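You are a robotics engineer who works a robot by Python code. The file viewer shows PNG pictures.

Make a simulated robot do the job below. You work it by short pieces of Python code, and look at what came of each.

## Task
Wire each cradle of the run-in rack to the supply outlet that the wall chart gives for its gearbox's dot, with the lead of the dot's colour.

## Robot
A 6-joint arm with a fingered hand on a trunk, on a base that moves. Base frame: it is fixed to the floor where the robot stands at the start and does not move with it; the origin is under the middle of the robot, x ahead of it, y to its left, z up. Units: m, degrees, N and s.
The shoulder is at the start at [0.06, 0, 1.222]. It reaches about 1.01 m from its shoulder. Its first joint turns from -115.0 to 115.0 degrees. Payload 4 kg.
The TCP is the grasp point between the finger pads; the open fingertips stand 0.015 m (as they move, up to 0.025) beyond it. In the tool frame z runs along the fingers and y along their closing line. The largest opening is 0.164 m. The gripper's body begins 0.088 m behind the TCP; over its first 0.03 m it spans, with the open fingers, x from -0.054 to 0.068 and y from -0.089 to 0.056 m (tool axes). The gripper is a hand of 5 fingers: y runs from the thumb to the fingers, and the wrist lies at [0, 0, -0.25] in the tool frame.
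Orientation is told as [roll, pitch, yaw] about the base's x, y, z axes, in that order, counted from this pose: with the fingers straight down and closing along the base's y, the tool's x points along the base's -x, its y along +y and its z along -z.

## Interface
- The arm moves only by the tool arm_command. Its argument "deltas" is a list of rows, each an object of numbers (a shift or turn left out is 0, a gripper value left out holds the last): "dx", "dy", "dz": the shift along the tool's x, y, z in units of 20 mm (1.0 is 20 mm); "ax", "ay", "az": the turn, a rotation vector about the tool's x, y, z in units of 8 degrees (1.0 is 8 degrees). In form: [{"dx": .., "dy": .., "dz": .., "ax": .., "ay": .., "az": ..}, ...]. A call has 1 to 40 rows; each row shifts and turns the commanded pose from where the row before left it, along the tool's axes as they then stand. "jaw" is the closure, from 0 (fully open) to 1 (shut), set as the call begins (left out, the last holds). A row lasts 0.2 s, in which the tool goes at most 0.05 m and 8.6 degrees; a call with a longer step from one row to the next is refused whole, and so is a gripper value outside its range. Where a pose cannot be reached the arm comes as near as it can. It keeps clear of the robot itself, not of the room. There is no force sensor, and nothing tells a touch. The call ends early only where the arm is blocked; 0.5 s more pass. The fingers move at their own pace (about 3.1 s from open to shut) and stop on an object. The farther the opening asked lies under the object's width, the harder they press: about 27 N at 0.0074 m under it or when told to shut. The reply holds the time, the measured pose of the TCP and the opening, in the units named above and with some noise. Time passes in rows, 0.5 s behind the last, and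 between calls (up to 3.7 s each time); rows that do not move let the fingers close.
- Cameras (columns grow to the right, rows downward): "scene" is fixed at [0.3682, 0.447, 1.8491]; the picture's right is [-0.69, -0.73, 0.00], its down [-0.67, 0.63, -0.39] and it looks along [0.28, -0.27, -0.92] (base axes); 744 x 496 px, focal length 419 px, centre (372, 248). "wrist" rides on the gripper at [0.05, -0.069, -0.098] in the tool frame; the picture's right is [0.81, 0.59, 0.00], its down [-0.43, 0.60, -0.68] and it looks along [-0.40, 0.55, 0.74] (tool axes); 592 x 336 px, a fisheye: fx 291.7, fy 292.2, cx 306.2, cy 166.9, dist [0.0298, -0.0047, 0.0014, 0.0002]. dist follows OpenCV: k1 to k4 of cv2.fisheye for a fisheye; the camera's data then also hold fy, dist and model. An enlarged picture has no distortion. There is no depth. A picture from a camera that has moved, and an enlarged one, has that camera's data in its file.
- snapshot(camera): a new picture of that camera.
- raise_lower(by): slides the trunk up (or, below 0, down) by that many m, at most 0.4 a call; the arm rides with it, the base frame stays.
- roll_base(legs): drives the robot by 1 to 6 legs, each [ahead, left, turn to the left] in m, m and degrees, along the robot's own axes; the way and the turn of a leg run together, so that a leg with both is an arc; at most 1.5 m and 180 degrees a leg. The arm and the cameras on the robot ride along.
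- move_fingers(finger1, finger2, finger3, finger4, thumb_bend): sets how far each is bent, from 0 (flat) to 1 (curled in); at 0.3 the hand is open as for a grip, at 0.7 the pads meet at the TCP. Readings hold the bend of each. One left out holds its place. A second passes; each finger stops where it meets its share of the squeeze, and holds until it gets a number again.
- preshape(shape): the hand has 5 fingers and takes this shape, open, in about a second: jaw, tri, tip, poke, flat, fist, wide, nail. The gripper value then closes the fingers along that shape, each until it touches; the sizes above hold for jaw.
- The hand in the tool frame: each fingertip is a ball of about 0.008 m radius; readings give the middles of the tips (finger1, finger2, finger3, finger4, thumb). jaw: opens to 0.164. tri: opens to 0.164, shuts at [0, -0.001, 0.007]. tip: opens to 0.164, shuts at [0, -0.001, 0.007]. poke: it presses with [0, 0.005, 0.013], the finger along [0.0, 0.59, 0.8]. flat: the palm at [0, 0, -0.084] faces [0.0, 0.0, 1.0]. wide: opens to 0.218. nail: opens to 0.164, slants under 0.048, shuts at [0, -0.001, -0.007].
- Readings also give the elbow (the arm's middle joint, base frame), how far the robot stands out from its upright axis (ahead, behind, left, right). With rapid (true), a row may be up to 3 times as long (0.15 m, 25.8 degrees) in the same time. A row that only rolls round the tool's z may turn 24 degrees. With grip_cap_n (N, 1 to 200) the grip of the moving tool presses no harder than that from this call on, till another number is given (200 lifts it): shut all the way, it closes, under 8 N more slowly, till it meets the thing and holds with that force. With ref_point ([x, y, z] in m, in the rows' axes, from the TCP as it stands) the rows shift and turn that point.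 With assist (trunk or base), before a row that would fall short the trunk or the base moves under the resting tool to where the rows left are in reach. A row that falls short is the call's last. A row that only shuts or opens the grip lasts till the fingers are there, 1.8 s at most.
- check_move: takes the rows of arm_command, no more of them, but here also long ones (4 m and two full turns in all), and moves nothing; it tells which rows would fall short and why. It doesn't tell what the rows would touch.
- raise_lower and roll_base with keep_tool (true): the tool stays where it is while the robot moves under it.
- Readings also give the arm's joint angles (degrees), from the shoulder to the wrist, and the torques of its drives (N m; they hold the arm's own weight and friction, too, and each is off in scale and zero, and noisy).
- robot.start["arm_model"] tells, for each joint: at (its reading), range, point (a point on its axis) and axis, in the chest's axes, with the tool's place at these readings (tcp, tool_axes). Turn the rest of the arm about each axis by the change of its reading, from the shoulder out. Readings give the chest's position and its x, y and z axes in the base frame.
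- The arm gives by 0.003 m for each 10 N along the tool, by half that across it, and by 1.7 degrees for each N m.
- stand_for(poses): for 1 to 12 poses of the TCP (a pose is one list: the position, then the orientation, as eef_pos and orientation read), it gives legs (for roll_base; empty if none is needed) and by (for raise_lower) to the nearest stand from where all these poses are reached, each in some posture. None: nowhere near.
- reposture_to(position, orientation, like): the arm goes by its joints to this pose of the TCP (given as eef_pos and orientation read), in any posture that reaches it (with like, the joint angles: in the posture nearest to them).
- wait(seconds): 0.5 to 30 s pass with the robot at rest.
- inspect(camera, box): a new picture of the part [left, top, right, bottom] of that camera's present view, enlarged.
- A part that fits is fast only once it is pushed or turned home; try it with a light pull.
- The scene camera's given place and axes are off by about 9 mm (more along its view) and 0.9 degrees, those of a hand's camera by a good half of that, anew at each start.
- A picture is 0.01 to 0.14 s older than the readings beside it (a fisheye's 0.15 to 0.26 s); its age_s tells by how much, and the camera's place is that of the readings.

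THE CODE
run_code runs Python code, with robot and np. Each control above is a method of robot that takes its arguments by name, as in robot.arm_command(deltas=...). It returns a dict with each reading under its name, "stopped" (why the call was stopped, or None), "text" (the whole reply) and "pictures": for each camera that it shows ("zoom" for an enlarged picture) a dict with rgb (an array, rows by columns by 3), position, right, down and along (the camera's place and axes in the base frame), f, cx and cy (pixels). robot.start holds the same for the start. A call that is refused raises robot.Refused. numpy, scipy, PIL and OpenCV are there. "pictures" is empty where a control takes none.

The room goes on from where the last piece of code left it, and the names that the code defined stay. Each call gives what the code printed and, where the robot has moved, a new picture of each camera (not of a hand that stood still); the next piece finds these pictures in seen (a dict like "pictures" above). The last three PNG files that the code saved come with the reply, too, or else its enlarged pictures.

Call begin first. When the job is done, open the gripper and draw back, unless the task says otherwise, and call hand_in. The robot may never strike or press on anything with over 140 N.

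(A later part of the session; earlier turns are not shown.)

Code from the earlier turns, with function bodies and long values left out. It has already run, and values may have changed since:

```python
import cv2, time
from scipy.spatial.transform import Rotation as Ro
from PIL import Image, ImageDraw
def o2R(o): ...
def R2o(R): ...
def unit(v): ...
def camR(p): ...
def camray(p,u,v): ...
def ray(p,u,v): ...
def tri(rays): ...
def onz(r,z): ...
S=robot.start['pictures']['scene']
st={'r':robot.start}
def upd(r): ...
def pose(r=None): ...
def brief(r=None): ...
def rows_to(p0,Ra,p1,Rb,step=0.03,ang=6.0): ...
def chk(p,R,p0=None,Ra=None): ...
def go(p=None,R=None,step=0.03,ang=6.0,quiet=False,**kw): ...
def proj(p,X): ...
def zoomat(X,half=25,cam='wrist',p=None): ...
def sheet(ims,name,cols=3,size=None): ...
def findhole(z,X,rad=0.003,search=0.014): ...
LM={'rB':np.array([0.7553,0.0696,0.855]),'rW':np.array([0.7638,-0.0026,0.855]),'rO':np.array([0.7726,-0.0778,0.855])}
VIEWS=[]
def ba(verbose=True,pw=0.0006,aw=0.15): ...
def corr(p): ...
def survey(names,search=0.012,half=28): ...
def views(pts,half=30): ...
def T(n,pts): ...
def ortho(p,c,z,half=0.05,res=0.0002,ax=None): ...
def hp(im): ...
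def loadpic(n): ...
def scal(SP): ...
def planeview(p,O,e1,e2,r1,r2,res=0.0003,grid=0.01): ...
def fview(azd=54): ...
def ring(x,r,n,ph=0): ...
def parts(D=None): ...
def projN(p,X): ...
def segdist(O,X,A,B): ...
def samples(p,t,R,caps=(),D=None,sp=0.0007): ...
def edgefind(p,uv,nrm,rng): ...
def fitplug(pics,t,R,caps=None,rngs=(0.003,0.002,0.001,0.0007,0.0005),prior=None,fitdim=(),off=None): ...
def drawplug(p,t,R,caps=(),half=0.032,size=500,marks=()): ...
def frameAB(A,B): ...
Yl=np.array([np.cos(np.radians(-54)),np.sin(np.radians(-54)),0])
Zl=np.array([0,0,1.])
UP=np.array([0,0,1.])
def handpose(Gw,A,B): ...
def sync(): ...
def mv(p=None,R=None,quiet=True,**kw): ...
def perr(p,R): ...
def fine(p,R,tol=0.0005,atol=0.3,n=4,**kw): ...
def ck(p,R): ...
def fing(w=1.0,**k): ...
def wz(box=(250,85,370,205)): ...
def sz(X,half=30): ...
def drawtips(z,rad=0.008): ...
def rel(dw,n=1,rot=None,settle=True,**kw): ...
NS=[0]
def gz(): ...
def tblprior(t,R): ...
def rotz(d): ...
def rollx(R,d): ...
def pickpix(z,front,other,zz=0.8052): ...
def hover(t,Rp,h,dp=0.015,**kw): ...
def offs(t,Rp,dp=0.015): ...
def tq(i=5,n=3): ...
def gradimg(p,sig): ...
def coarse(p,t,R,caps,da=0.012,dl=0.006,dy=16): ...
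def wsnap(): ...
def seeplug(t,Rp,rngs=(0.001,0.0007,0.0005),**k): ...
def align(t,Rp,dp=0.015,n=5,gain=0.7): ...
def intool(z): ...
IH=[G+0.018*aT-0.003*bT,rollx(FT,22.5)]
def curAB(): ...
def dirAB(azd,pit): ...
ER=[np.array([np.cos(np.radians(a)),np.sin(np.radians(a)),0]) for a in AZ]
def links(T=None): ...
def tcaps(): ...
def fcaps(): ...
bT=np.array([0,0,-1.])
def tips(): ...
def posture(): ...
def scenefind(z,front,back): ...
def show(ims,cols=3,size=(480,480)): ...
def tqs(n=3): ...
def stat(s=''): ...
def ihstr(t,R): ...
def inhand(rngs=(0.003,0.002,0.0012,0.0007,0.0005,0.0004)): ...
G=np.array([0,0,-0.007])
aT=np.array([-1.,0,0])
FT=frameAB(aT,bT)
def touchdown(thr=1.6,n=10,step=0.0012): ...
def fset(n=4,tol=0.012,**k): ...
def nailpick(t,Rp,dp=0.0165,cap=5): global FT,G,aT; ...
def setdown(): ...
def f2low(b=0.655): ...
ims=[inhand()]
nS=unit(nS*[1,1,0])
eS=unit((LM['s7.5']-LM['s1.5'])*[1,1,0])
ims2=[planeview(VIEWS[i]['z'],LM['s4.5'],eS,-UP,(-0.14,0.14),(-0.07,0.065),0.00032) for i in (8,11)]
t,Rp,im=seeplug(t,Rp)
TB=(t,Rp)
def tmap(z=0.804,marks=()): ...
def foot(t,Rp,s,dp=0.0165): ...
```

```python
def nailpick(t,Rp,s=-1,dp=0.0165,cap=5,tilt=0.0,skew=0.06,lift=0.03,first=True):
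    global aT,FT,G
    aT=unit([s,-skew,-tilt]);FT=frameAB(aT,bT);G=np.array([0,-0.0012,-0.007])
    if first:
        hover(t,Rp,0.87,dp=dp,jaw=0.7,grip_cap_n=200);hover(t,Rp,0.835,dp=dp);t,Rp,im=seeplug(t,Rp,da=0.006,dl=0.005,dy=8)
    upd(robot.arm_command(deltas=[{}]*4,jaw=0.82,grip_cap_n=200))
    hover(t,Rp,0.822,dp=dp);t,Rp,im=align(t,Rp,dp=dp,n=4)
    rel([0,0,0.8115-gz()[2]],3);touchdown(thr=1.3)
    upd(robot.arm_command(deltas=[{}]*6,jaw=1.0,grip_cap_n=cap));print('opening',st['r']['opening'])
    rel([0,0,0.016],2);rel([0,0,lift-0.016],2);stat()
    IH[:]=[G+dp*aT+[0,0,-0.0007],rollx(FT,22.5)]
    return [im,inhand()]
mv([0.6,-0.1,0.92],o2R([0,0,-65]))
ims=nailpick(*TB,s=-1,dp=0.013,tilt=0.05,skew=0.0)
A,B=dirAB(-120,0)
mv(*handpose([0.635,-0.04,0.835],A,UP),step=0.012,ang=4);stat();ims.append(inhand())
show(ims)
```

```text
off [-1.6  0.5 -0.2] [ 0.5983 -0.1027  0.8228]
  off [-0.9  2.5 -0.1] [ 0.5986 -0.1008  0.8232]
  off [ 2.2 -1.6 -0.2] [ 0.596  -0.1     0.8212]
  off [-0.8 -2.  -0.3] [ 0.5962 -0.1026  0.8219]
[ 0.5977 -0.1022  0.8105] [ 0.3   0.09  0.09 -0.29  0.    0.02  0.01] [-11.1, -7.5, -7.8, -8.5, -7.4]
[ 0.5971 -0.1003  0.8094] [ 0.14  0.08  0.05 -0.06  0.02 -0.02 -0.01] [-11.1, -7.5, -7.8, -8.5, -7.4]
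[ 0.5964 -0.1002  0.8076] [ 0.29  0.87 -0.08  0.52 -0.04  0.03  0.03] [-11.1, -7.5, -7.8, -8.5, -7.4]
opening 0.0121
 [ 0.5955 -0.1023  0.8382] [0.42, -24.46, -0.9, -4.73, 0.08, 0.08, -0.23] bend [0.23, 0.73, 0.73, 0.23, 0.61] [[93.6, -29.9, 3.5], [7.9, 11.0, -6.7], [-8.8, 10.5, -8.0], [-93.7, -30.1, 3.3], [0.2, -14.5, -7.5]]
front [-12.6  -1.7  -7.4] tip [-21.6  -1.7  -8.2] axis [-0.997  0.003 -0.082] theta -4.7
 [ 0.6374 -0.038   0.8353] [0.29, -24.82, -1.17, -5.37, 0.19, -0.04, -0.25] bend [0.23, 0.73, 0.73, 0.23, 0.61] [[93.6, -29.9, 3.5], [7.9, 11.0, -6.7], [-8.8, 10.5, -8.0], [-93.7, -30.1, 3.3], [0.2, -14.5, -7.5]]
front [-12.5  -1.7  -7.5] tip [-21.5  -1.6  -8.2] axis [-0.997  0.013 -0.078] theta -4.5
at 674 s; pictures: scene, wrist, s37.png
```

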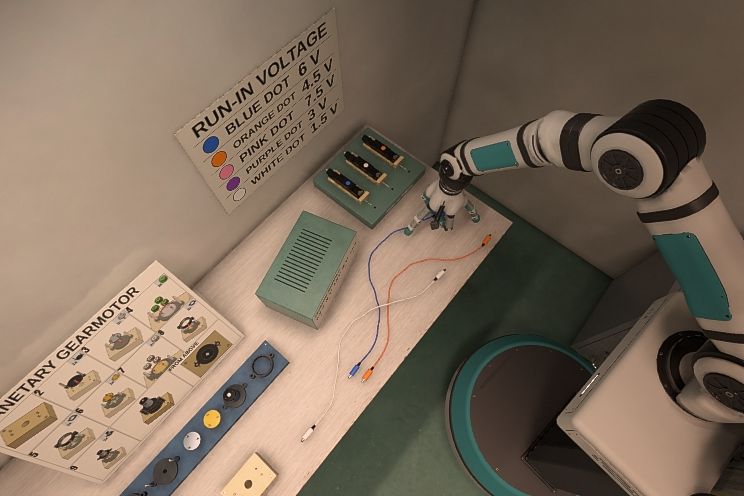

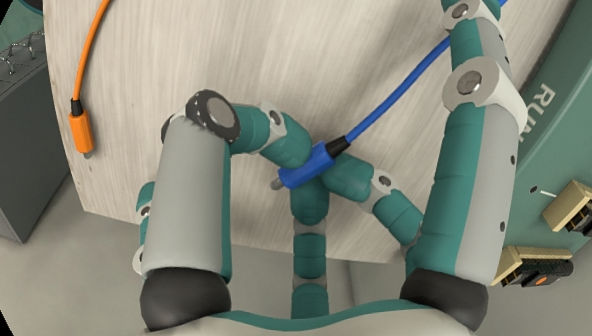

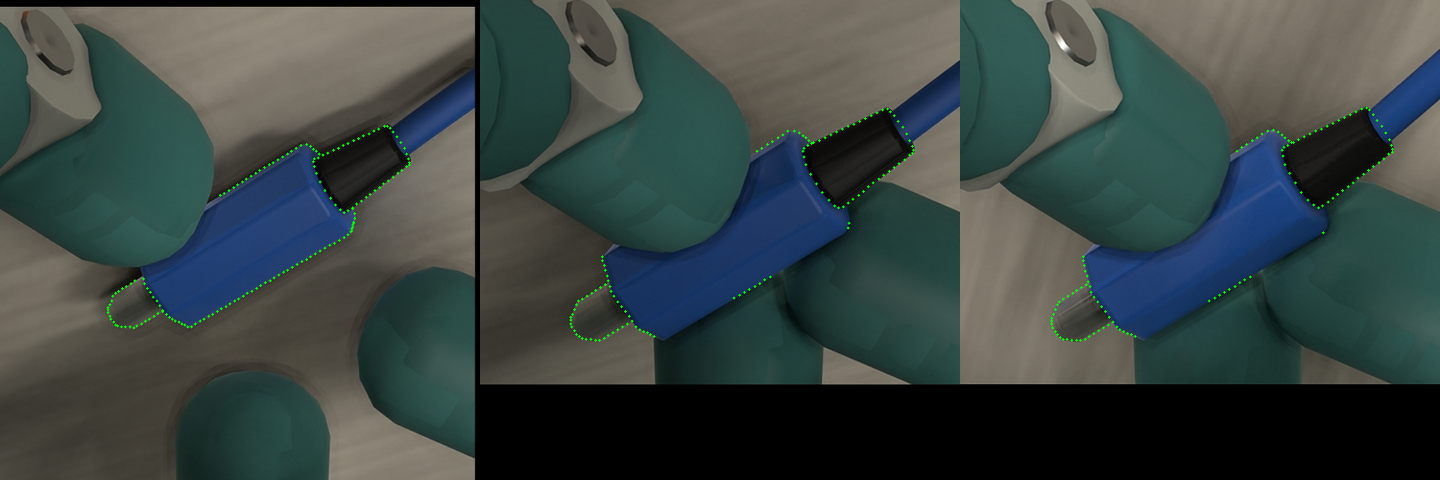

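```python
def flat14(cap=9):
    rel([0,0,0],grip_cap_n=cap,settle=False)
    for i in range(5):
        r=upd(robot.move_fingers(finger1=0,finger4=0))
        if max(r['fingertips'][0][2],r['fingertips'][3][2])<-0.0085: break
def setdown():
    flat14();p,R=pose();F=R@frameAB(unit(aT*[1,1,0]),bT);mv(*[(gz()-(frameAB(F[:,0]*[1,1,0],UP)@frameAB(unit(aT*[1,1,0]),bT).T)@G),frameAB(F[:,0]*[1,1,0],UP)@frameAB(unit(aT*[1,1,0]),bT).T])
    rel([0,0,0.8105-gz()[2]],5);p,R=pose();tw=p+R@IH[0],R@IH[1]
    upd(robot.arm_command(deltas=[{}]*3,jaw=0.88));upd(robot.arm_command(deltas=[{}]*5,jaw=0.82))
    rel([0,0,0.028],4);return tw
t,Rp=setdown();t,Rp,im=seeplug(t,Rp);print(t,Rp[:,0],np.degrees(np.arctan2(Rp[1,0],Rp[0,0])));TB=(t,Rp)
mv([0.62,-0.04,0.93]);upd(robot.arm_command(deltas=[{}]*4,jaw=0.7,grip_cap_n=200))
print(st['r']['joint angles'],st['r']['orientation'])
def spin(deg):
    n=int(np.ceil(abs(deg)/12));upd(robot.arm_command(deltas=[dict(az=deg/n/8)]*n))
spin(-180);print(st['r']['joint angles'],st['r']['orientation'],st['r']['stopped'])
tmap(marks=foot(t,Rp,1));show([im])
```

```text
[ 0.6335 -0.053   0.8052] [-0.2565 -0.9666 -0.0006] -104.86109389288455
[4.0, 41.6, 0.0, 97.0, 0.1, 41.2, 26.3] [-0.1, -0.1, -120.5]
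[4.0, 41.8, 0.0, 96.8, 0.1, 41.4, -153.8] [0.1, 0.0, 59.7] None
at 691 s; pictures: scene, wrist, s38.png, s39.png
```

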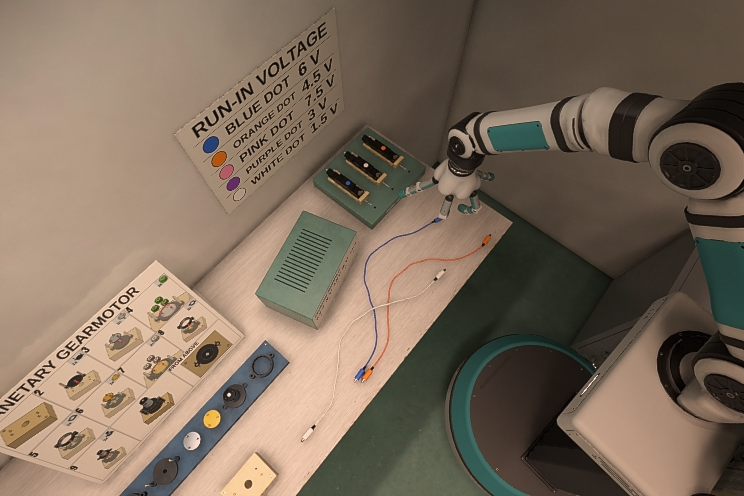

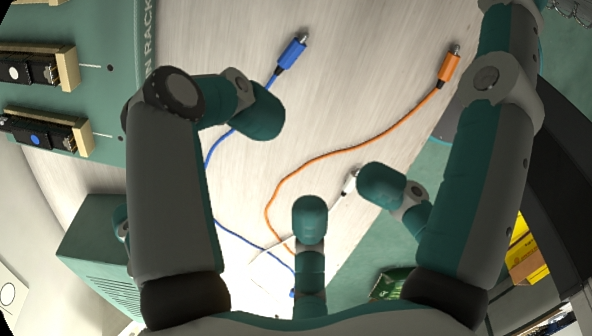

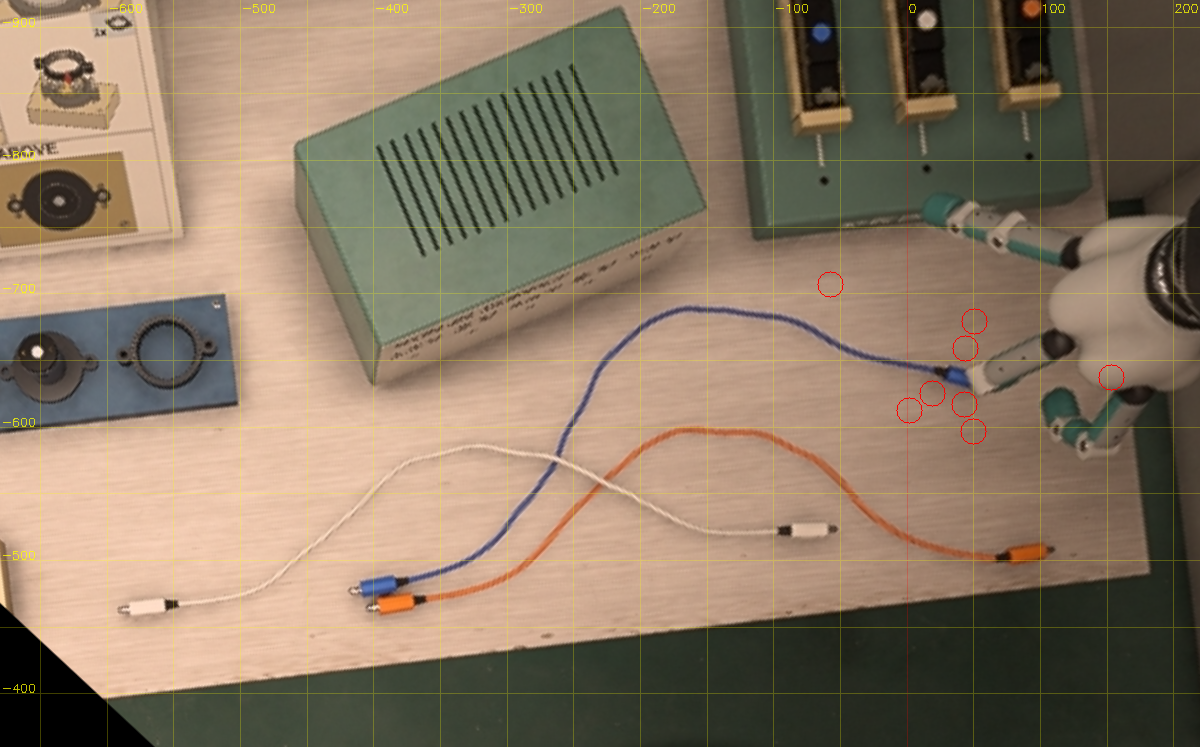

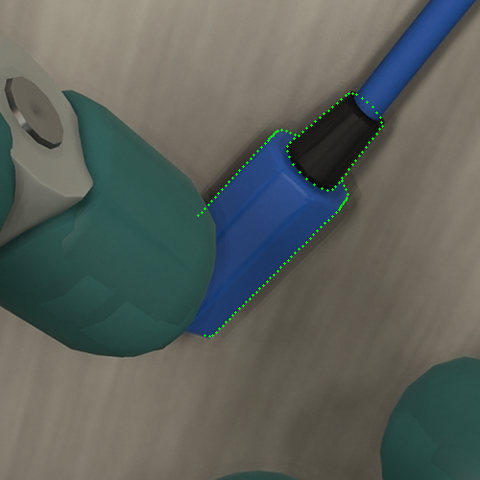

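```python
ims=nailpick(*TB,s=1,dp=0.0165)
flat14(12);stat();ims.append(inhand())
show(ims)
```

```text
off [-0.8 -0.6 -0.6] [ 0.6366 -0.0386  0.8223]
[ 0.6355 -0.039   0.8115] [-0.02 -0.15  0.01  0.27  0.03  0.02  0.  ] [-11.0, -8.1, -8.4, -11.1, -6.7]
[ 0.6372 -0.0382  0.8094] [ 0.01  0.11 -0.1   0.   -0.03  0.01  0.01] [-11.0, -8.1, -8.4, -11.1, -6.7]
[ 0.6365 -0.0379  0.8089] [-0.05  0.21 -0.38  0.38  0.03 -0.04  0.02] [-11.0, -8.1, -8.4, -11.1, -6.7]
[ 0.6366 -0.0386  0.8076] [ 0.01  0.53  0.02  0.4  -0.02  0.07  0.01] [-11.0, -8.1, -8.4, -11.1, -6.7]
[ 0.6353 -0.0388  0.807 ] [ 0.02  1.62 -0.02  0.46  0.02 -0.11 -0.04] [-11.0, -8.4, -8.4, -11.1, -7.9]
opening 0.0135
 [ 0.6365 -0.0372  0.8356] [0.27, -25.17, -0.86, -4.8, 0.11, -0.07, -0.19] bend [0.15, 0.73, 0.73, 0.23, 0.61] [[101.8, -33.9, -2.1], [6.9, 10.1, -8.3], [-8.2, 11.0, -8.5], [-93.8, -31.2, 3.4], [-0.6, -15.5, -8.1]]
front [16.2 -2.9 -7.4] tip [25.2 -3.1 -7.4] axis [ 1.    -0.019 -0.004] theta -0.2
 [ 0.6365 -0.0372  0.8355] [0.74, -25.59, -0.92, -5.2, 0.02, -0.04, -0.25] bend [0.0, 0.74, 0.73, 0.07, 0.61] [[112.7, -36.7, -11.5], [7.3, 10.1, -8.5], [-7.6, 9.9, -7.7], [-110.4, -35.9, -10.5], [0.0, -14.3, -7.1]]
front [16.2 -2.6 -7.9] tip [25.2 -2.8 -8. ] axis [ 1.    -0.019 -0.013] theta -0.7
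at 718 s; pictures: scene, wrist, s40.png
```

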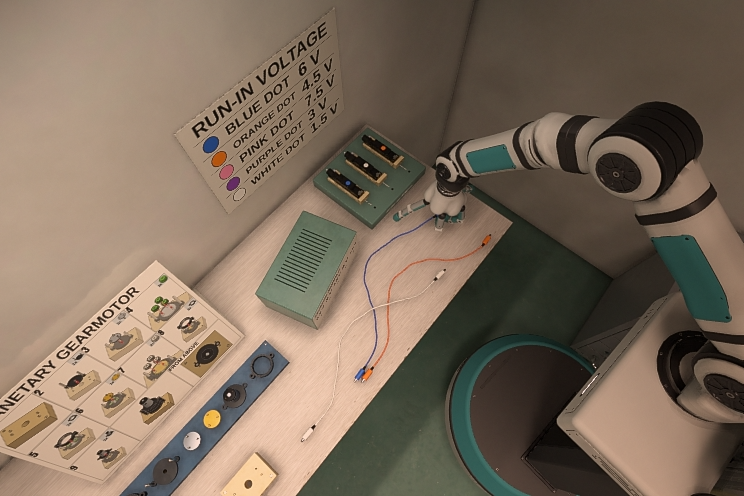

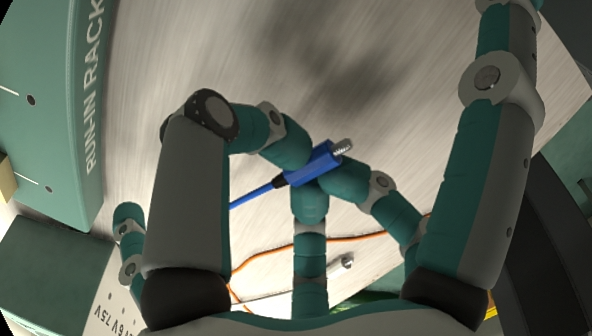

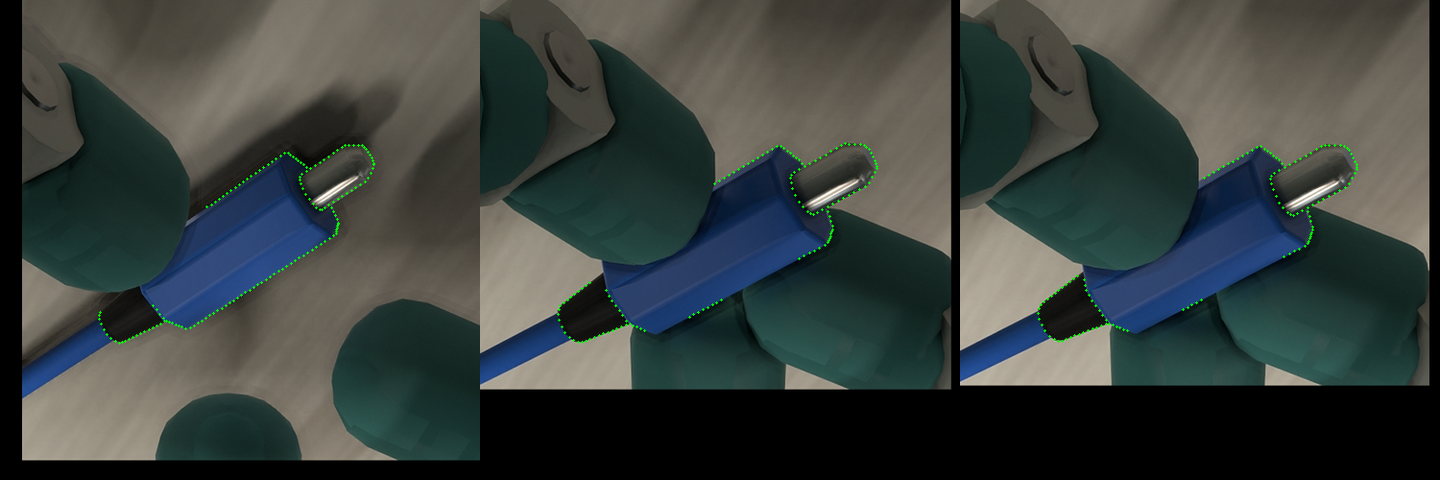

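```python
def carry(g,azd,pit=0,step=0.015,ang=4,**k):
    r=mv(*handpose(g,*dirAB(azd,pit)),step=step,ang=ang,**k);upd(robot.wait(seconds=0.5));return r
aT=ER[0].copy();FT=frameAB(aT,bT);G=np.array([0.0038,-0.0025,-0.0078])
A,B=curAB();print(np.degrees(np.arctan2(A[1],A[0])))
carry([0.66,0.02,0.96],-110);carry([0.76,0.17,0.96],-135,5)
azS=np.degrees(np.arctan2(nS[1],nS[0]));E=LM['s7.5']+0.060*UP
carry(E+[0,0,0.035]+0.0*nS,azS,15);stat();print(st['r']['joint angles'])
show([inhand(),sz(gz(),70)['rgb']])
```

```text
-91.49998333356531
 [0.7091 0.2076 0.9491] [0.17, -26.1, -1.09, -7.15, 0.07, -0.29, -0.3] bend [0.0, 0.74, 0.73, 0.07, 0.61] [[112.1, -36.7, -9.8], [7.3, 10.1, -8.5], [-7.6, 9.9, -7.7], [-110.4, -35.9, -10.5], [0.0, -14.3, -7.1]]
[-17.3, 49.2, 0.0, 81.9, 2.9, 34.3, -79.5]
front [16.3 -2.7 -8.1] tip [25.3 -2.8 -8.4] axis [ 1.    -0.014 -0.027] theta -1.5
at 727 s; pictures: scene, wrist, s41.png
```

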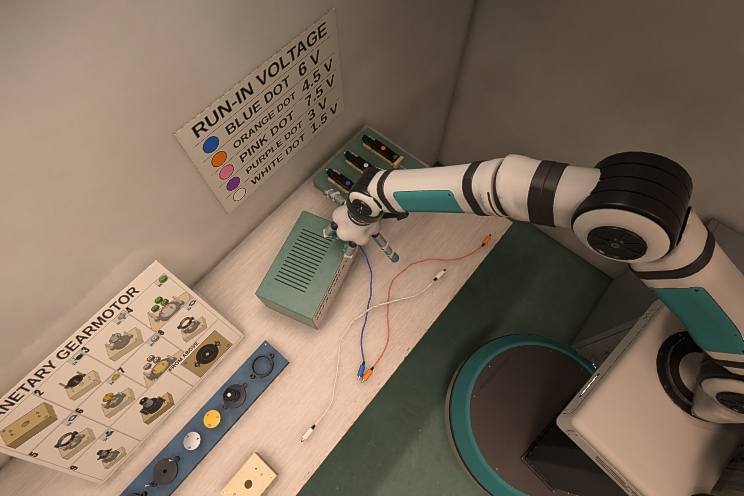

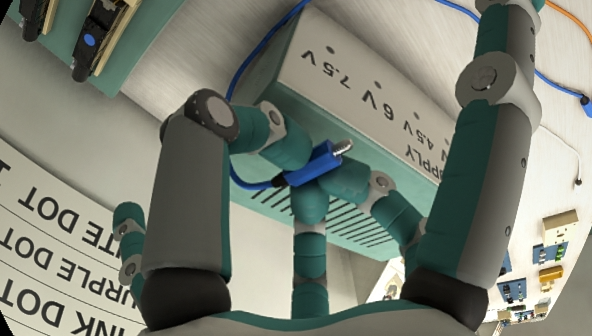

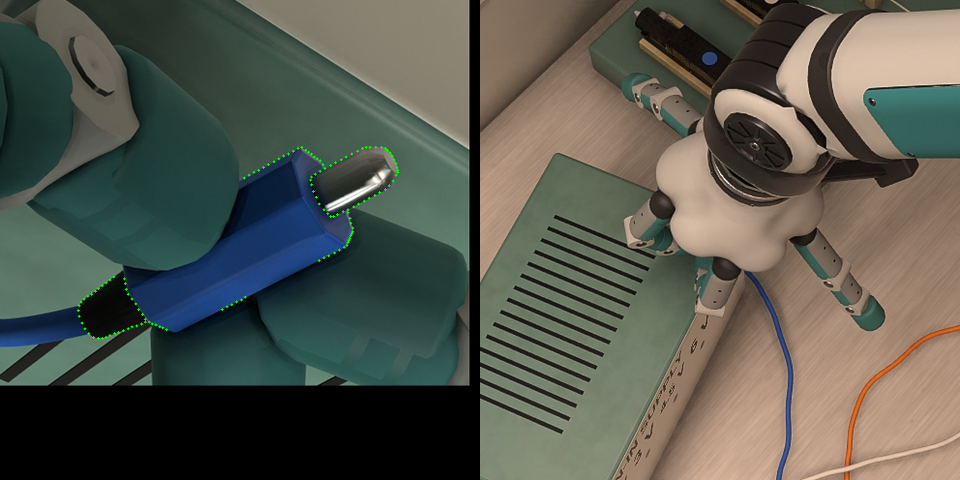

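```python
carry(E+[0,0,0.03]-0.02*nS,azS,15)
def release3():
    for i in range(14):
        r=upd(robot.move_fingers(finger3=0.0))
        if r['fingertips'][2][2]<-0.0085 and r['bend'][2]<0.2: break
    print(i);upd(robot.wait(seconds=0.5));stat()
release3();ims=[inhand()]
def arcpos(E,n,phi,s=0.019,rho=0.0035):
    c,sn=np.cos(np.radians(phi)),np.sin(np.radians(phi));return E+s*(c*n-sn*UP)+rho*(sn*n+c*UP)
carry(arcpos(E,nS,15)+[0,0,0.025],azS,15);carry(arcpos(E,nS,15)+[0,0,0.005],azS,15);stat();ims+=[inhand(),sz(gz(),30)['rgb']]
show(ims)
```

```text
6
 [0.7307 0.2155 0.9419] [0.7, -27.15, -0.96, -7.14, 0.03, -0.35, -0.22] bend [0.0, 0.73, 0.03, 0.07, 0.61] [[112.1, -36.4, -10.4], [7.8, 11.3, -8.1], [-68.7, 94.7, -10.1], [-110.4, -35.9, -10.5], [0.1, -11.7, -9.0]]
front [15.4 -2.5 -6.8] tip [24.3 -4.  -7.6] axis [ 0.983 -0.164 -0.085] theta -4.9
 [0.6921 0.1991 0.9161] [0.6, -26.08, -0.86, -6.4, 0.08, -0.37, -0.2] bend [0.0, 0.73, 0.03, 0.07, 0.61] [[112.1, -36.4, -10.4], [7.8, 11.3, -8.1], [-68.7, 94.7, -10.1], [-110.4, -35.9, -10.5], [0.1, -11.7, -9.0]]
front [15.3 -2.7 -6.1] tip [24.1 -4.4 -6.5] axis [ 0.982 -0.184 -0.039] theta -2.2
at 741 s; pictures: scene, wrist, s42.png
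```

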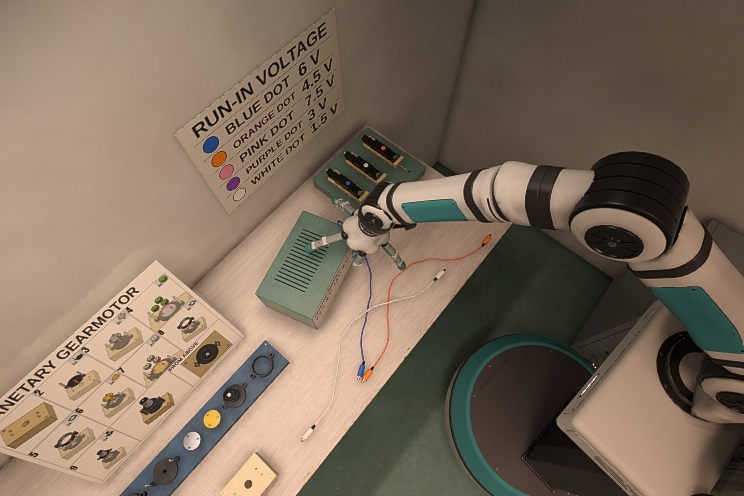

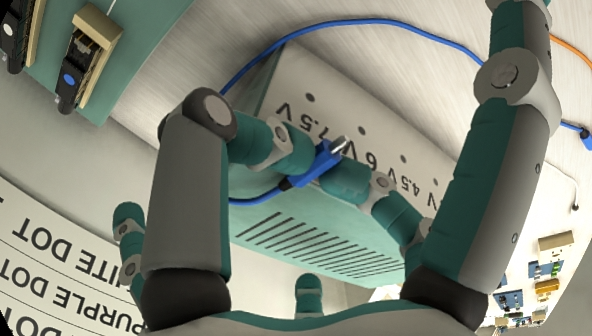

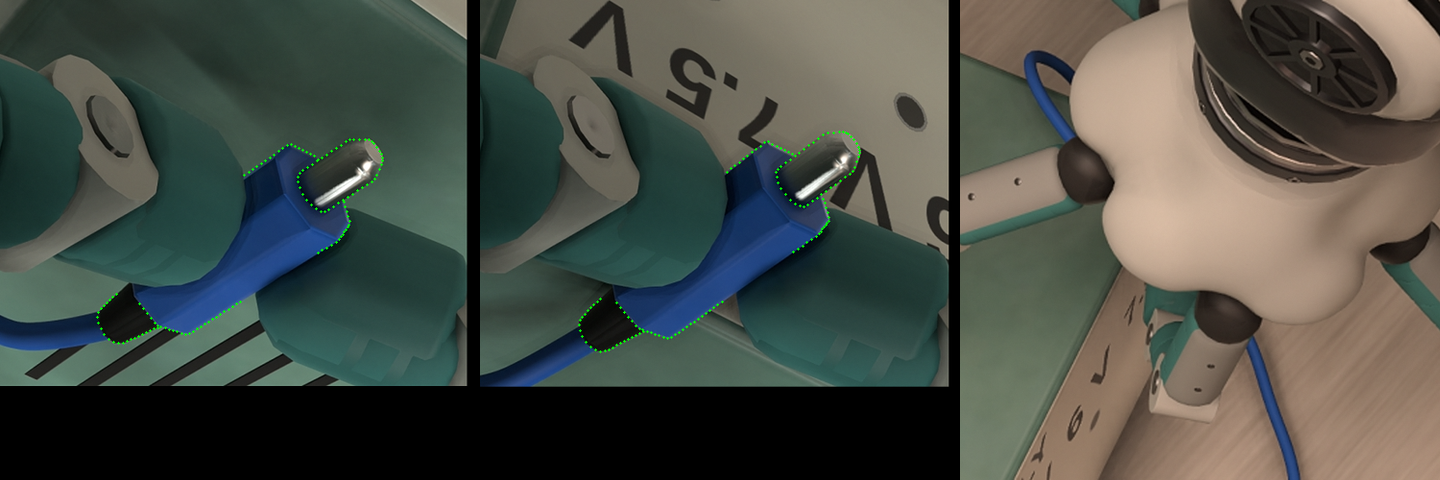

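```python
def pivot_guess(dth):
    ax=np.cross(ER[0],Zl);Rr=Ro.from_rotvec(ax*np.radians(dth)).as_matrix();return G+Rr@(IH[0]-G),Rr@IH[1]
def inhand(guess=(0,),rngs=(0.002,0.0012,0.0007,0.0005,0.0004),quiet=False):
    z=intool(wz((250,80,370,200)));cp=tcaps();best=None
    for g in guess:
        t_,R_=fitplug([z],*pivot_guess(g),[cp],rngs=rngs)
        sm=samples(z,t_,R_,cp);uv=projN(z,t_+np.array([o[5] for o in sm])@R_.T);s_,g_=edgefind(z,uv,np.array([o[4] for o in sm]),2.5);sc=np.sqrt(g_).mean()
        if best is None or sc>best[0]: best=(sc,t_,R_)
    IH[:]=best[1:];d=G-IH[0];a=IH[1][:,0]
    if not quiet: print(ihstr(*IH),'| pinch from front %.1f off %.1f'%(-d@a*1000,1000*(d@np.cross(np.cross(ER[0],Zl),a))),'sc %.1f'%best[0])
    return drawplug(z,*IH,cp,half=0.028)
ims=[]
for phi in [18,26,34]:
    carry(arcpos(E,nS,phi,s=0.0195),azS,15,step=0.001);print(phi,np.round((gz()-arcpos(E,nS,phi,s=0.0195))*1000,1),st['r']['joint torques'],st['r']['fingertips'][1],st['r']['fingertips'][4]);ims.append(inhand((0,8)))
show(ims)
```

```text
18 [-0.4  0.3  0.4] [0.36, -25.33, -0.92, -6.18, 0.19, -0.58, -0.3] [0.0078, 0.0113, -0.0081] [0.0002, -0.0105, -0.0106]
front [14.1 -2.4 -3.2] tip [22.6 -4.2 -1.1] axis [ 0.952 -0.201  0.232] theta 13.4 | pinch from front 10.8 off -2.2 sc 4.5
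26 [-0.  -0.5 -0.4] [-0.3, -25.14, -0.91, -6.29, 0.17, -0.6, -0.27] [0.0061, 0.0106, -0.0078] [0.0002, -0.0105, -0.0106]
front [13.7 -2.5 -2.3] tip [22.  -4.3  0.8] axis [ 0.916 -0.198  0.349] theta 20.4 | pinch from front 11.0 off -1.8 sc 4.3
34 [-0.7  0.3  0.3] [0.24, -25.52, -0.82, -6.4, 0.12, -0.55, -0.26] [0.0061, 0.0106, -0.0078] [0.0002, -0.0105, -0.0106]
front [12.8 -2.8 -1. ] tip [20.5 -4.7  3.3] axis [ 0.852 -0.215  0.477] theta 28.5 | pinch from front 10.9 off -1.8 sc 4.1
at 746 s; pictures: scene, wrist, s43.png
```

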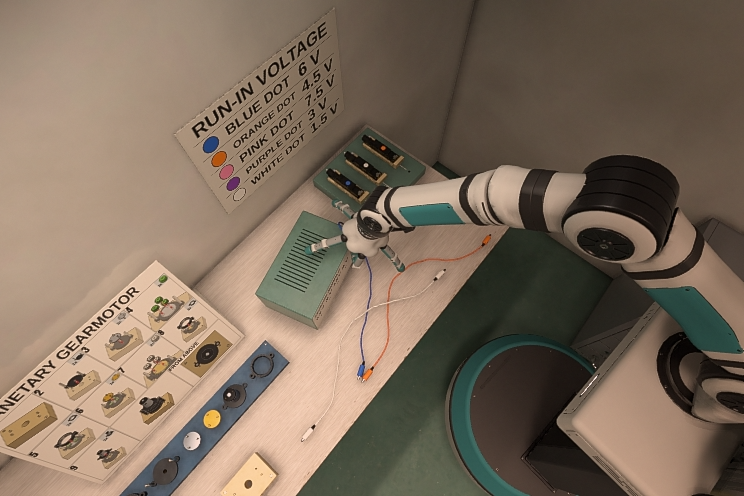

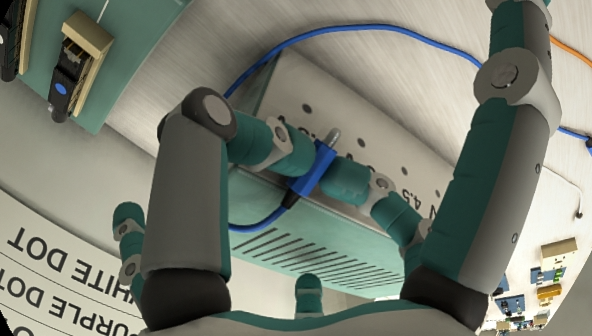

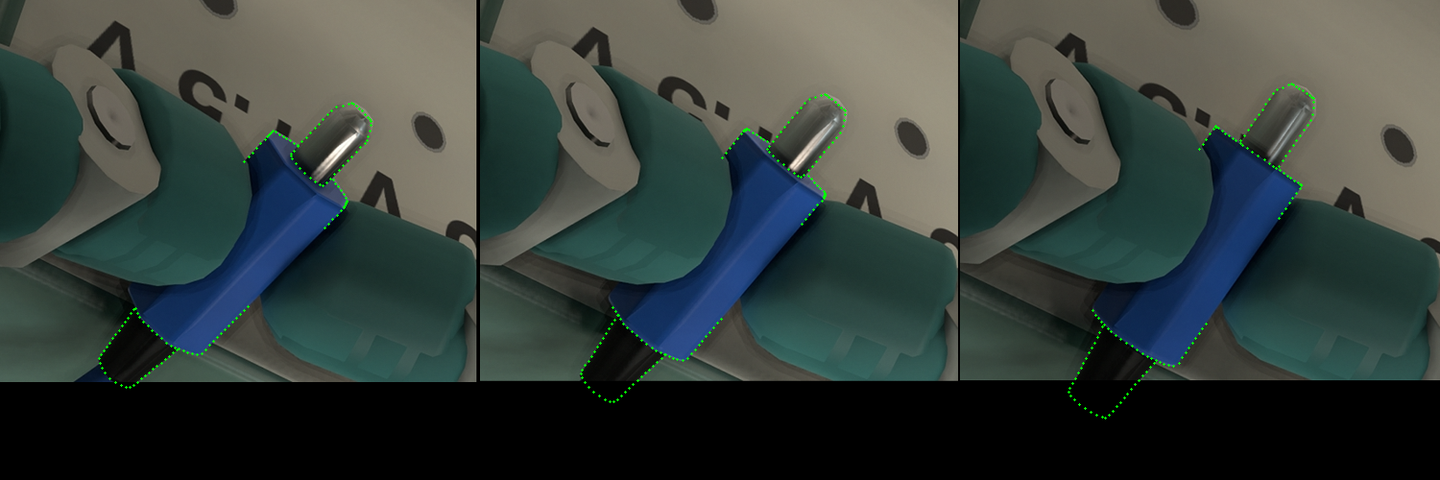

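```python
WB=[(240,95,380,235)]
def inhand(guess=(0,),rngs=(0.002,0.0012,0.0007,0.0005,0.0004),quiet=False):
    z=intool(wz(WB[0]));cp=tcaps();best=None
    for g in guess:
        t_,R_=fitplug([z],*pivot_guess(g),[cp],rngs=rngs)
        sm=samples(z,t_,R_,cp);uv=projN(z,t_+np.array([o[5] for o in sm])@R_.T);s_,g_=edgefind(z,uv,np.array([o[4] for o in sm]),2.5);sc=np.sqrt(g_).mean()
        if best is None or sc>best[0]: best=(sc,t_,R_)
    IH[:]=best[1:];d=G-IH[0];a=IH[1][:,0]
    if not quiet: print(ihstr(*IH),'| pinch from front %.1f off %.1f'%(-d@a*1000,1000*(d@np.cross(np.cross(ER[0],Zl),a))),'sc %.1f'%best[0])
    return drawplug(z,*IH,cp,half=0.028)
ims=[]
for phi in [42,50,57]:
    carry(arcpos(E,nS,phi,s=0.0195),azS,15,step=0.001);print(phi,np.round((gz()-arcpos(E,nS,phi,s=0.0195))*1000,1),st['r']['joint torques'],st['r']['fingertips'][1],st['r']['fingertips'][4]);ims.append(inhand((4,9)))
show(ims)
```

```text
42 [-0.1 -0.2 -0.2] [0.01, -25.98, -0.64, -6.6, 0.18, -0.79, -0.26] [0.0061, 0.0106, -0.0078] [0.0002, -0.0105, -0.0106]
front [12.2 -3.1  0. ] tip [19.2 -5.   5.3] axis [ 0.781 -0.218  0.585] theta 35.8 | pinch from front 11.3 off -1.6 sc 4.6
50 [-0.2  0.9 -0.5] [0.09, -26.59, -0.86, -6.77, 0.19, -0.82, -0.24] [0.0061, 0.0106, -0.0078] [-0.0004, -0.0109, -0.0091]
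front [11.8 -3.6  0.7] tip [18.1 -5.7  6.7] axis [ 0.704 -0.231  0.672] theta 42.2 | pinch from front 11.6 off -1.0 sc 4.5
57 [ 0.6 -0.8  0.8] [0.01, -26.22, -0.69, -7.47, 0.19, -0.95, -0.25] [0.0071, 0.0105, -0.0076] [0.0005, -0.0122, -0.0084]
front [11.4 -3.9  1.2] tip [17.1 -6.   7.8] axis [ 0.637 -0.234  0.734] theta 47.2 | pinch from front 11.7 off -0.5 sc 4.4
at 750 s; pictures: scene, wrist, s44.png
```

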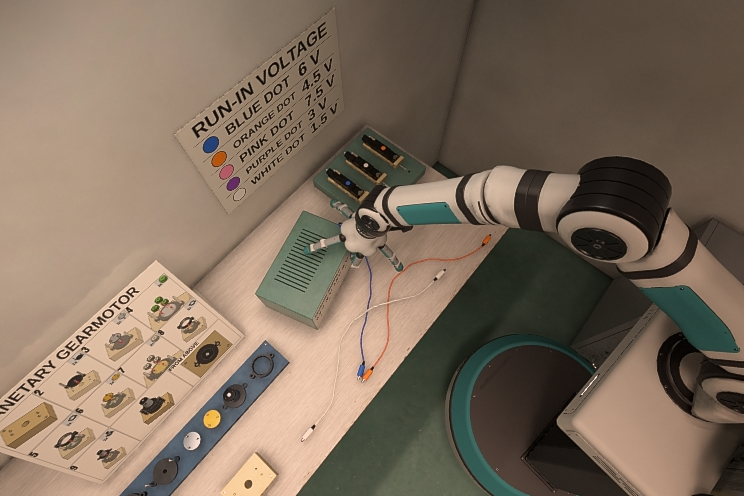

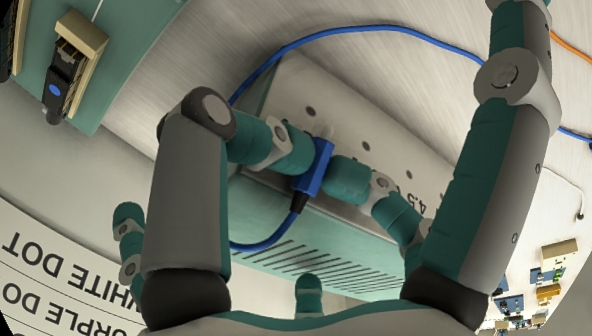

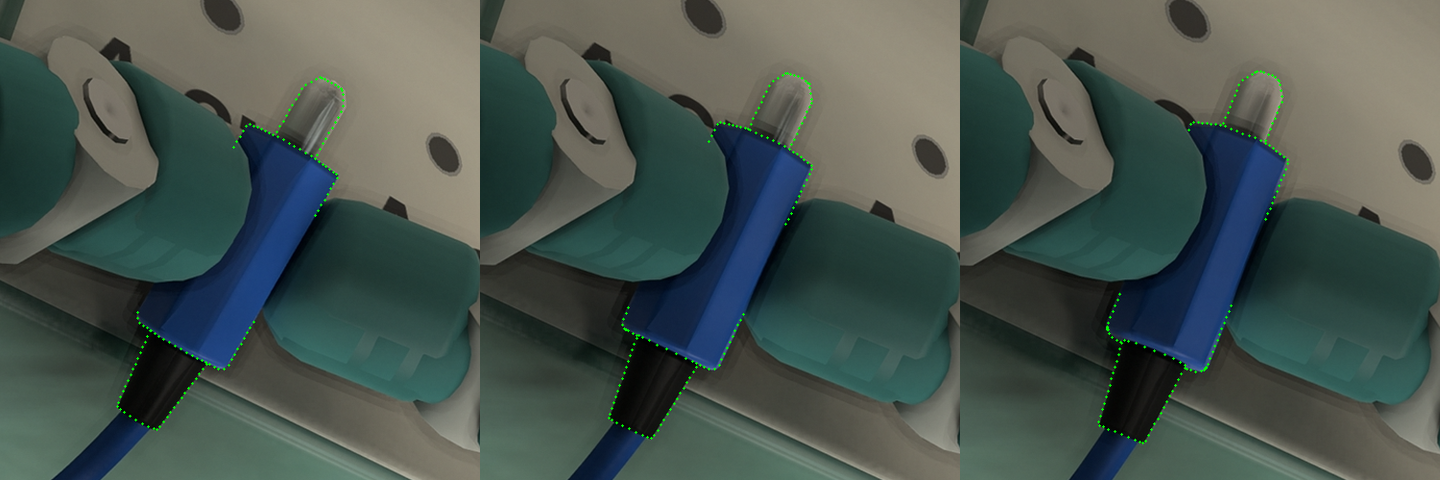

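```python
ims=[]
for phi in [63,69]:
    carry(arcpos(E,nS,phi,s=0.0195),azS,15,step=0.001);print(phi,np.round((gz()-arcpos(E,nS,phi,s=0.0195))*1000,1),st['r']['joint torques'],st['r']['fingertips'][1],st['r']['fingertips'][4]);ims.append(inhand((3,7)))
rel(0.008*nS+[0,0,0.003],4);stat();ims.append(inhand((0,-5)))
show(ims)
```

```text
63 [-0.1 -0.2 -0.8] [0.07, -26.88, -0.9, -7.47, 0.2, -0.98, -0.2] [0.0071, 0.0105, -0.0076] [0.0005, -0.0122, -0.0084]
front [10.8 -3.9  2.1] tip [16.  -6.   9.2] axis [ 0.57  -0.242  0.785] theta 51.7 | pinch from front 12.1 off -0.5 sc 4.3
69 [-0.6 -0.8  1.1] [0.28, -28.09, -0.58, -7.09, 0.04, -0.83, -0.19] [0.0084, 0.0105, -0.0083] [0.0005, -0.0122, -0.0084]
front [ 8.7 -3.6  4.2] tip [12.4 -5.4 12.2] axis [ 0.411 -0.201  0.889] theta 62.8 | pinch from front 12.9 off -1.0 sc 4.2
 [0.6936 0.2001 0.898 ] [0.5, -26.58, -0.92, -6.53, 0.0, -0.37, -0.18] bend [0.0, 0.73, 0.03, 0.07, 0.6] [[112.1, -36.4, -10.4], [7.2, 10.5, -7.7], [-68.7, 94.7, -10.1], [-110.4, -35.9, -10.5], [0.5, -12.2, -8.4]]
front [ 9.1 -3.8  3.8] tip [13.4 -5.9 11.5] axis [ 0.474 -0.236  0.848] theta 58.0 | pinch from front 12.7 off -1.5 sc 4.3
at 754 s; pictures: scene, wrist, s45.png
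```

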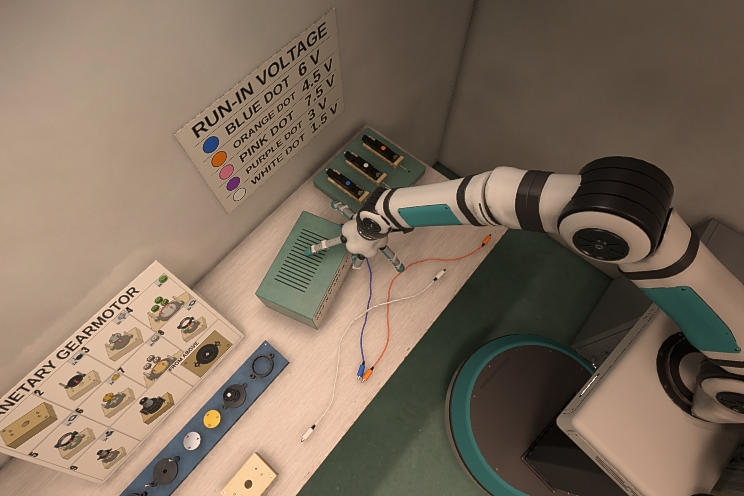

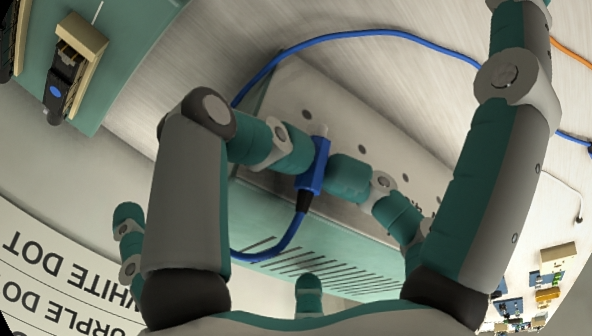

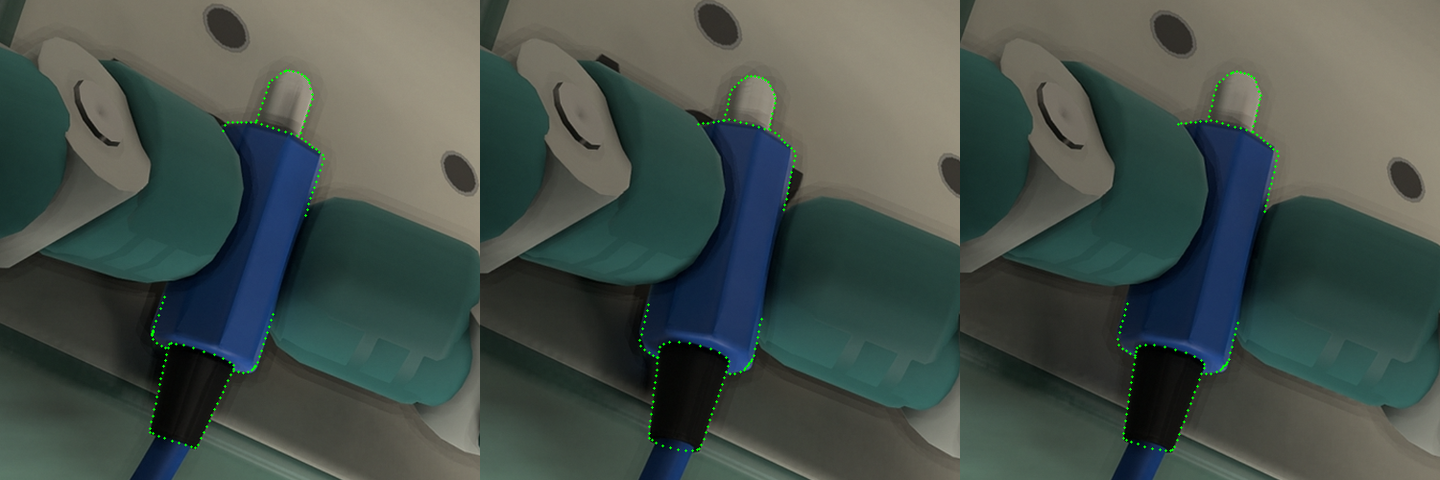

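```python
ZT=0.8015
eR=unit((LM['rO']-LM['rB'])*[1,1,0]);nR=np.cross(eR,UP);print(nR,eR)
def boxd(X,c,ax,h):
    q=np.abs((X-c)@np.array(ax).T)-h;return np.linalg.norm(np.maximum(q,0),axis=-1)+np.minimum(q.max(-1),0)
BOX={'rack':(LM['rW']-0.081*nR-0.02*UP,[nR,eR,UP],np.array([0.11,0.121,0.02])),
     'supply':(LM['s4.5']-0.075*nS+0.005*UP,[nS,eS,UP],np.array([0.075,0.12,0.055]))}
for n in ('rB','rW','rO'): BOX['cradle'+n]=(LM[n]-0.105*nR+0.014*UP,[nR,eR,UP],np.array([0.072,0.019,0.016]))
def tipat(i,b):
    r=np.interp(b,[0,0.1,0.2,0.3,0.7],[0.117,0.113,0.102,0.09,0.008]);z=np.interp(b,[0,0.1,0.2,0.3,0.7],[-0.011,-0.008,0.0,0.007,0.007]);return r*ER[i]+[0,0,z]
def handpts(T):
    P=[];names=['f1','f2','f3','f4','th']
    for nm,L in zip(names,links(T)):
        for k,r in enumerate((0.0095,0.009,0.0098)):
            for s in np.linspace(0,1,7): P.append((nm,L[k]*(1-s)+L[k+1]*s,r))
    for a in np.arange(0,360,18):
        e=np.array([np.cos(np.radians(a)),np.sin(np.radians(a)),0])
        for z in(-0.098,-0.12): P.append(('palm',0.044*e+[0,0,z],0.012))
    for z in np.arange(-0.15,-0.27,-0.02): P.append(('wrist',np.array([0,0,z]),0.05))
    P.append(('cam',0.097*Yl+[0,0,-0.11],0.022))
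    return [p[0] for p in P],np.array([p[1] for p in P]),np.array([p[2] for p in P])
PLUGGED={}
def clear(p,R,T=None,top=4):
    nm,X,r=handpts(np.array(st['r']['fingertips']) if T is None else T);X=p+X@R.T;out={}
    D={'table':X[:,2]-ZT-r};D.update({k:boxd(X,*b)-r for k,b in BOX.items()})
    for k,(o,a) in PLUGGED.items():
        s=np.clip((X-o)@a,0,0.036);D['plug'+k]=np.linalg.norm(X-o-s[:,None]*a,axis=1)-r-np.where(s<0.027,0.0065,0.004)
    for k,d in D.items():
        for n,v in zip(nm,d): out[(n,k)]=min(out.get((n,k),9),v)
    return [(a+'-'+b,round(float(v)*1000,1)) for (a,b),v in sorted(out.items(),key=lambda x:x[1])[:top]]
def plugpose(front,A,B,ih=None):
    # hand pose that puts the held plug's front face at `front`, pin along A, finger-1 side toward B
    t_,R_=ih or IH;a=R_[:,0];F=frameAB(a,ER[0]-Zl*0.3);R=frameAB(A,B)@F.T;return np.array(front)-R@t_,R
for lean in (0,5,10):
  for b in (0,0.35,0.4,0.45,0.5):
    T=np.array(st['r']['fingertips']);T[0]=tipat(0,b)
    A=unit(-UP+np.tan(np.radians(lean))*nR);p,R=plugpose(LM['rB'],A,nR);print(lean,b,clear(p,R,T))
```

```text
[-0.993  -0.1182  0.    ] [ 0.1182 -0.993  -0.    ]
0 0 [('f1-table', -17.5), ('th-rack', 1.3), ('f2-rack', 4.5), ('f4-cradlerW', 21.7)]
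0 0.35 [('f1-table', -13.3), ('th-rack', 1.3), ('f2-rack', 4.5), ('f1-rack', 19.2)]
0 0.4 [('f1-table', -7.9), ('th-rack', 1.3), ('f2-rack', 4.5), ('f1-rack', 10.4)]
0 0.45 [('f1-table', -2.6), ('th-rack', 1.3), ('f1-rack', 1.7), ('f2-rack', 4.5)]
0 0.5 [('f1-rack', -7.0), ('th-rack', 1.3), ('f1-table', 2.8), ('f2-rack', 4.5)]
5 0 [('f1-table', -8.7), ('th-rack', 1.9), ('f2-rack', 4.5), ('f4-cradlerW', 14.3)]
5 0.35 [('f1-table', -8.1), ('th-rack', 1.9), ('f2-rack', 4.5), ('f4-cradlerW', 14.3)]
5 0.4 [('f1-table', -3.5), ('th-rack', 1.9), ('f2-rack', 4.5), ('f1-rack', 13.2)]
5 0.45 [('f1-table', 1.1), ('th-rack', 1.9), ('f1-rack', 4.0), ('f2-rack', 4.5)]
5 0.5 [('f1-rack', -5.1), ('th-rack', 1.9), ('f2-rack', 4.5), ('f1-table', 5.6)]
10 0 [('f1-table', 0.3), ('th-rack', 2.5), ('f2-rack', 4.5), ('f4-cradlerW', 6.4)]
10 0.35 [('f1-table', -2.7), ('th-rack', 2.5), ('f2-rack', 4.5), ('f4-cradlerW', 6.4)]
10 0.4 [('f1-table', 1.1), ('th-rack', 2.5), ('f2-rack', 4.5), ('f4-cradlerW', 6.4)]
10 0.45 [('th-rack', 2.5), ('f2-rack', 4.5), ('f1-table', 4.9), ('f1-rack', 6.0)]
10 0.5 [('f1-rack', -3.5), ('th-rack', 2.5), ('f2-rack', 4.5), ('f4-cradlerW', 6.4)]
at 754 s; pictures: none, as the robot has not moved
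```

```python
def edgepose(E,n,phi,al,gam,s=0.0195,out=0.0):
    A,B=dirAB(np.degrees(np.arctan2(n[1],n[0])),al);B=Ro.from_rotvec(A*np.radians(gam)).apply(B)
    return handpose(arcpos(E,n,phi,s=s)+out*n,A,B)
for al,gam in[(15,0),(7,12),(7,-12),(6,14),(6,-14)]:
    print(al,gam,clear(*edgepose(E,nS,69,al,gam)))
```

```text
15 0 [('f2-supply', -0.4), ('th-supply', 0.4), ('f3-supply', 1.0), ('f4-supply', 28.2)]
7 12 [('f3-supply', -27.0), ('f2-supply', -0.7), ('th-supply', 0.6), ('f4-supply', 24.9)]
7 -12 [('f2-supply', -0.0), ('th-supply', 0.1), ('f3-supply', 1.9), ('f4-supply', 22.3)]
6 14 [('f3-supply', -31.2), ('f2-supply', -0.7), ('th-supply', 0.6), ('f4-supply', 24.4)]
6 -14 [('f2-supply', -0.0), ('th-supply', 0.1), ('f3-supply', 2.5), ('f4-supply', 22.0)]
at 754 s; pictures: none, as the robot has not moved
```

```python
ims=[]
mv(*edgepose(E,nS,58,6,-14,out=0.006),step=0.003,ang=2);upd(robot.wait(seconds=0.5));ims.append(inhand())
for phi in [58,63,68]:
    mv(*edgepose(E,nS,phi,6,-14),step=0.001);upd(robot.wait(seconds=0.5));print(phi,np.round((gz()-arcpos(E,nS,phi,s=0.0195))*1000,1),st['r']['joint torques'],st['r']['fingertips'][1],st['r']['fingertips'][4]);ims.append(inhand((0,5)))
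rel(0.008*nS+[0,0,0.003],4);stat();ims.append(inhand((0,-5)))
show(ims)
```

```text
front [ 8.8 -3.7  4. ] tip [13.  -5.8 11.7] axis [ 0.465 -0.232  0.854] theta 58.7 | pinch from front 12.7 off -1.6 sc 4.4
58 [-1.6  0.1 -0.7] [0.49, -28.21, -0.9, -6.82, 0.35, -0.01, -0.24] [0.0072, 0.0105, -0.0077] [0.0005, -0.0122, -0.0084]
front [ 9.  -3.9  3.7] tip [13.2 -5.9 11.4] axis [ 0.464 -0.229  0.856] theta 58.8 | pinch from front 12.5 off -1.3 sc 4.2
63 [ 0.5  0.2 -0.2] [0.44, -28.88, -0.74, -8.02, 0.54, -0.67, -0.2] [0.0085, 0.0101, -0.0086] [0.0005, -0.0122, -0.0084]
front [ 8.7 -3.8  4.3] tip [12.3 -5.8 12.3] axis [ 0.404 -0.225  0.887] theta 62.5 | pinch from front 13.0 off -1.0 sc 4.2
68 [-1.  -1.8 -0.4] [1.11, -28.88, -0.85, -8.11, 0.49, -0.68, -0.21] [0.0085, 0.0101, -0.0086] [0.0005, -0.0122, -0.0084]
front [ 8.  -3.5  4.6] tip [11.  -5.4 12.9] axis [ 0.336 -0.205  0.919] theta 66.8 | pinch from front 13.1 off -0.8 sc 4.2
 [0.6926 0.2006 0.8985] [0.85, -27.55, -0.94, -6.54, 0.33, -0.01, -0.21] bend [0.0, 0.73, 0.03, 0.07, 0.6] [[112.1, -36.4, -10.4], [8.5, 10.1, -8.6], [-68.7, 94.7, -10.1], [-110.4, -35.9, -10.5], [0.5, -12.2, -8.4]]
front [ 8.3 -3.7  4.2] tip [12.  -5.8 12.1] axis [ 0.414 -0.229  0.881] theta 61.8 | pinch from front 12.7 off -1.5 sc 4.4
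at 763 s; pictures: scene, wrist, s46.png
```

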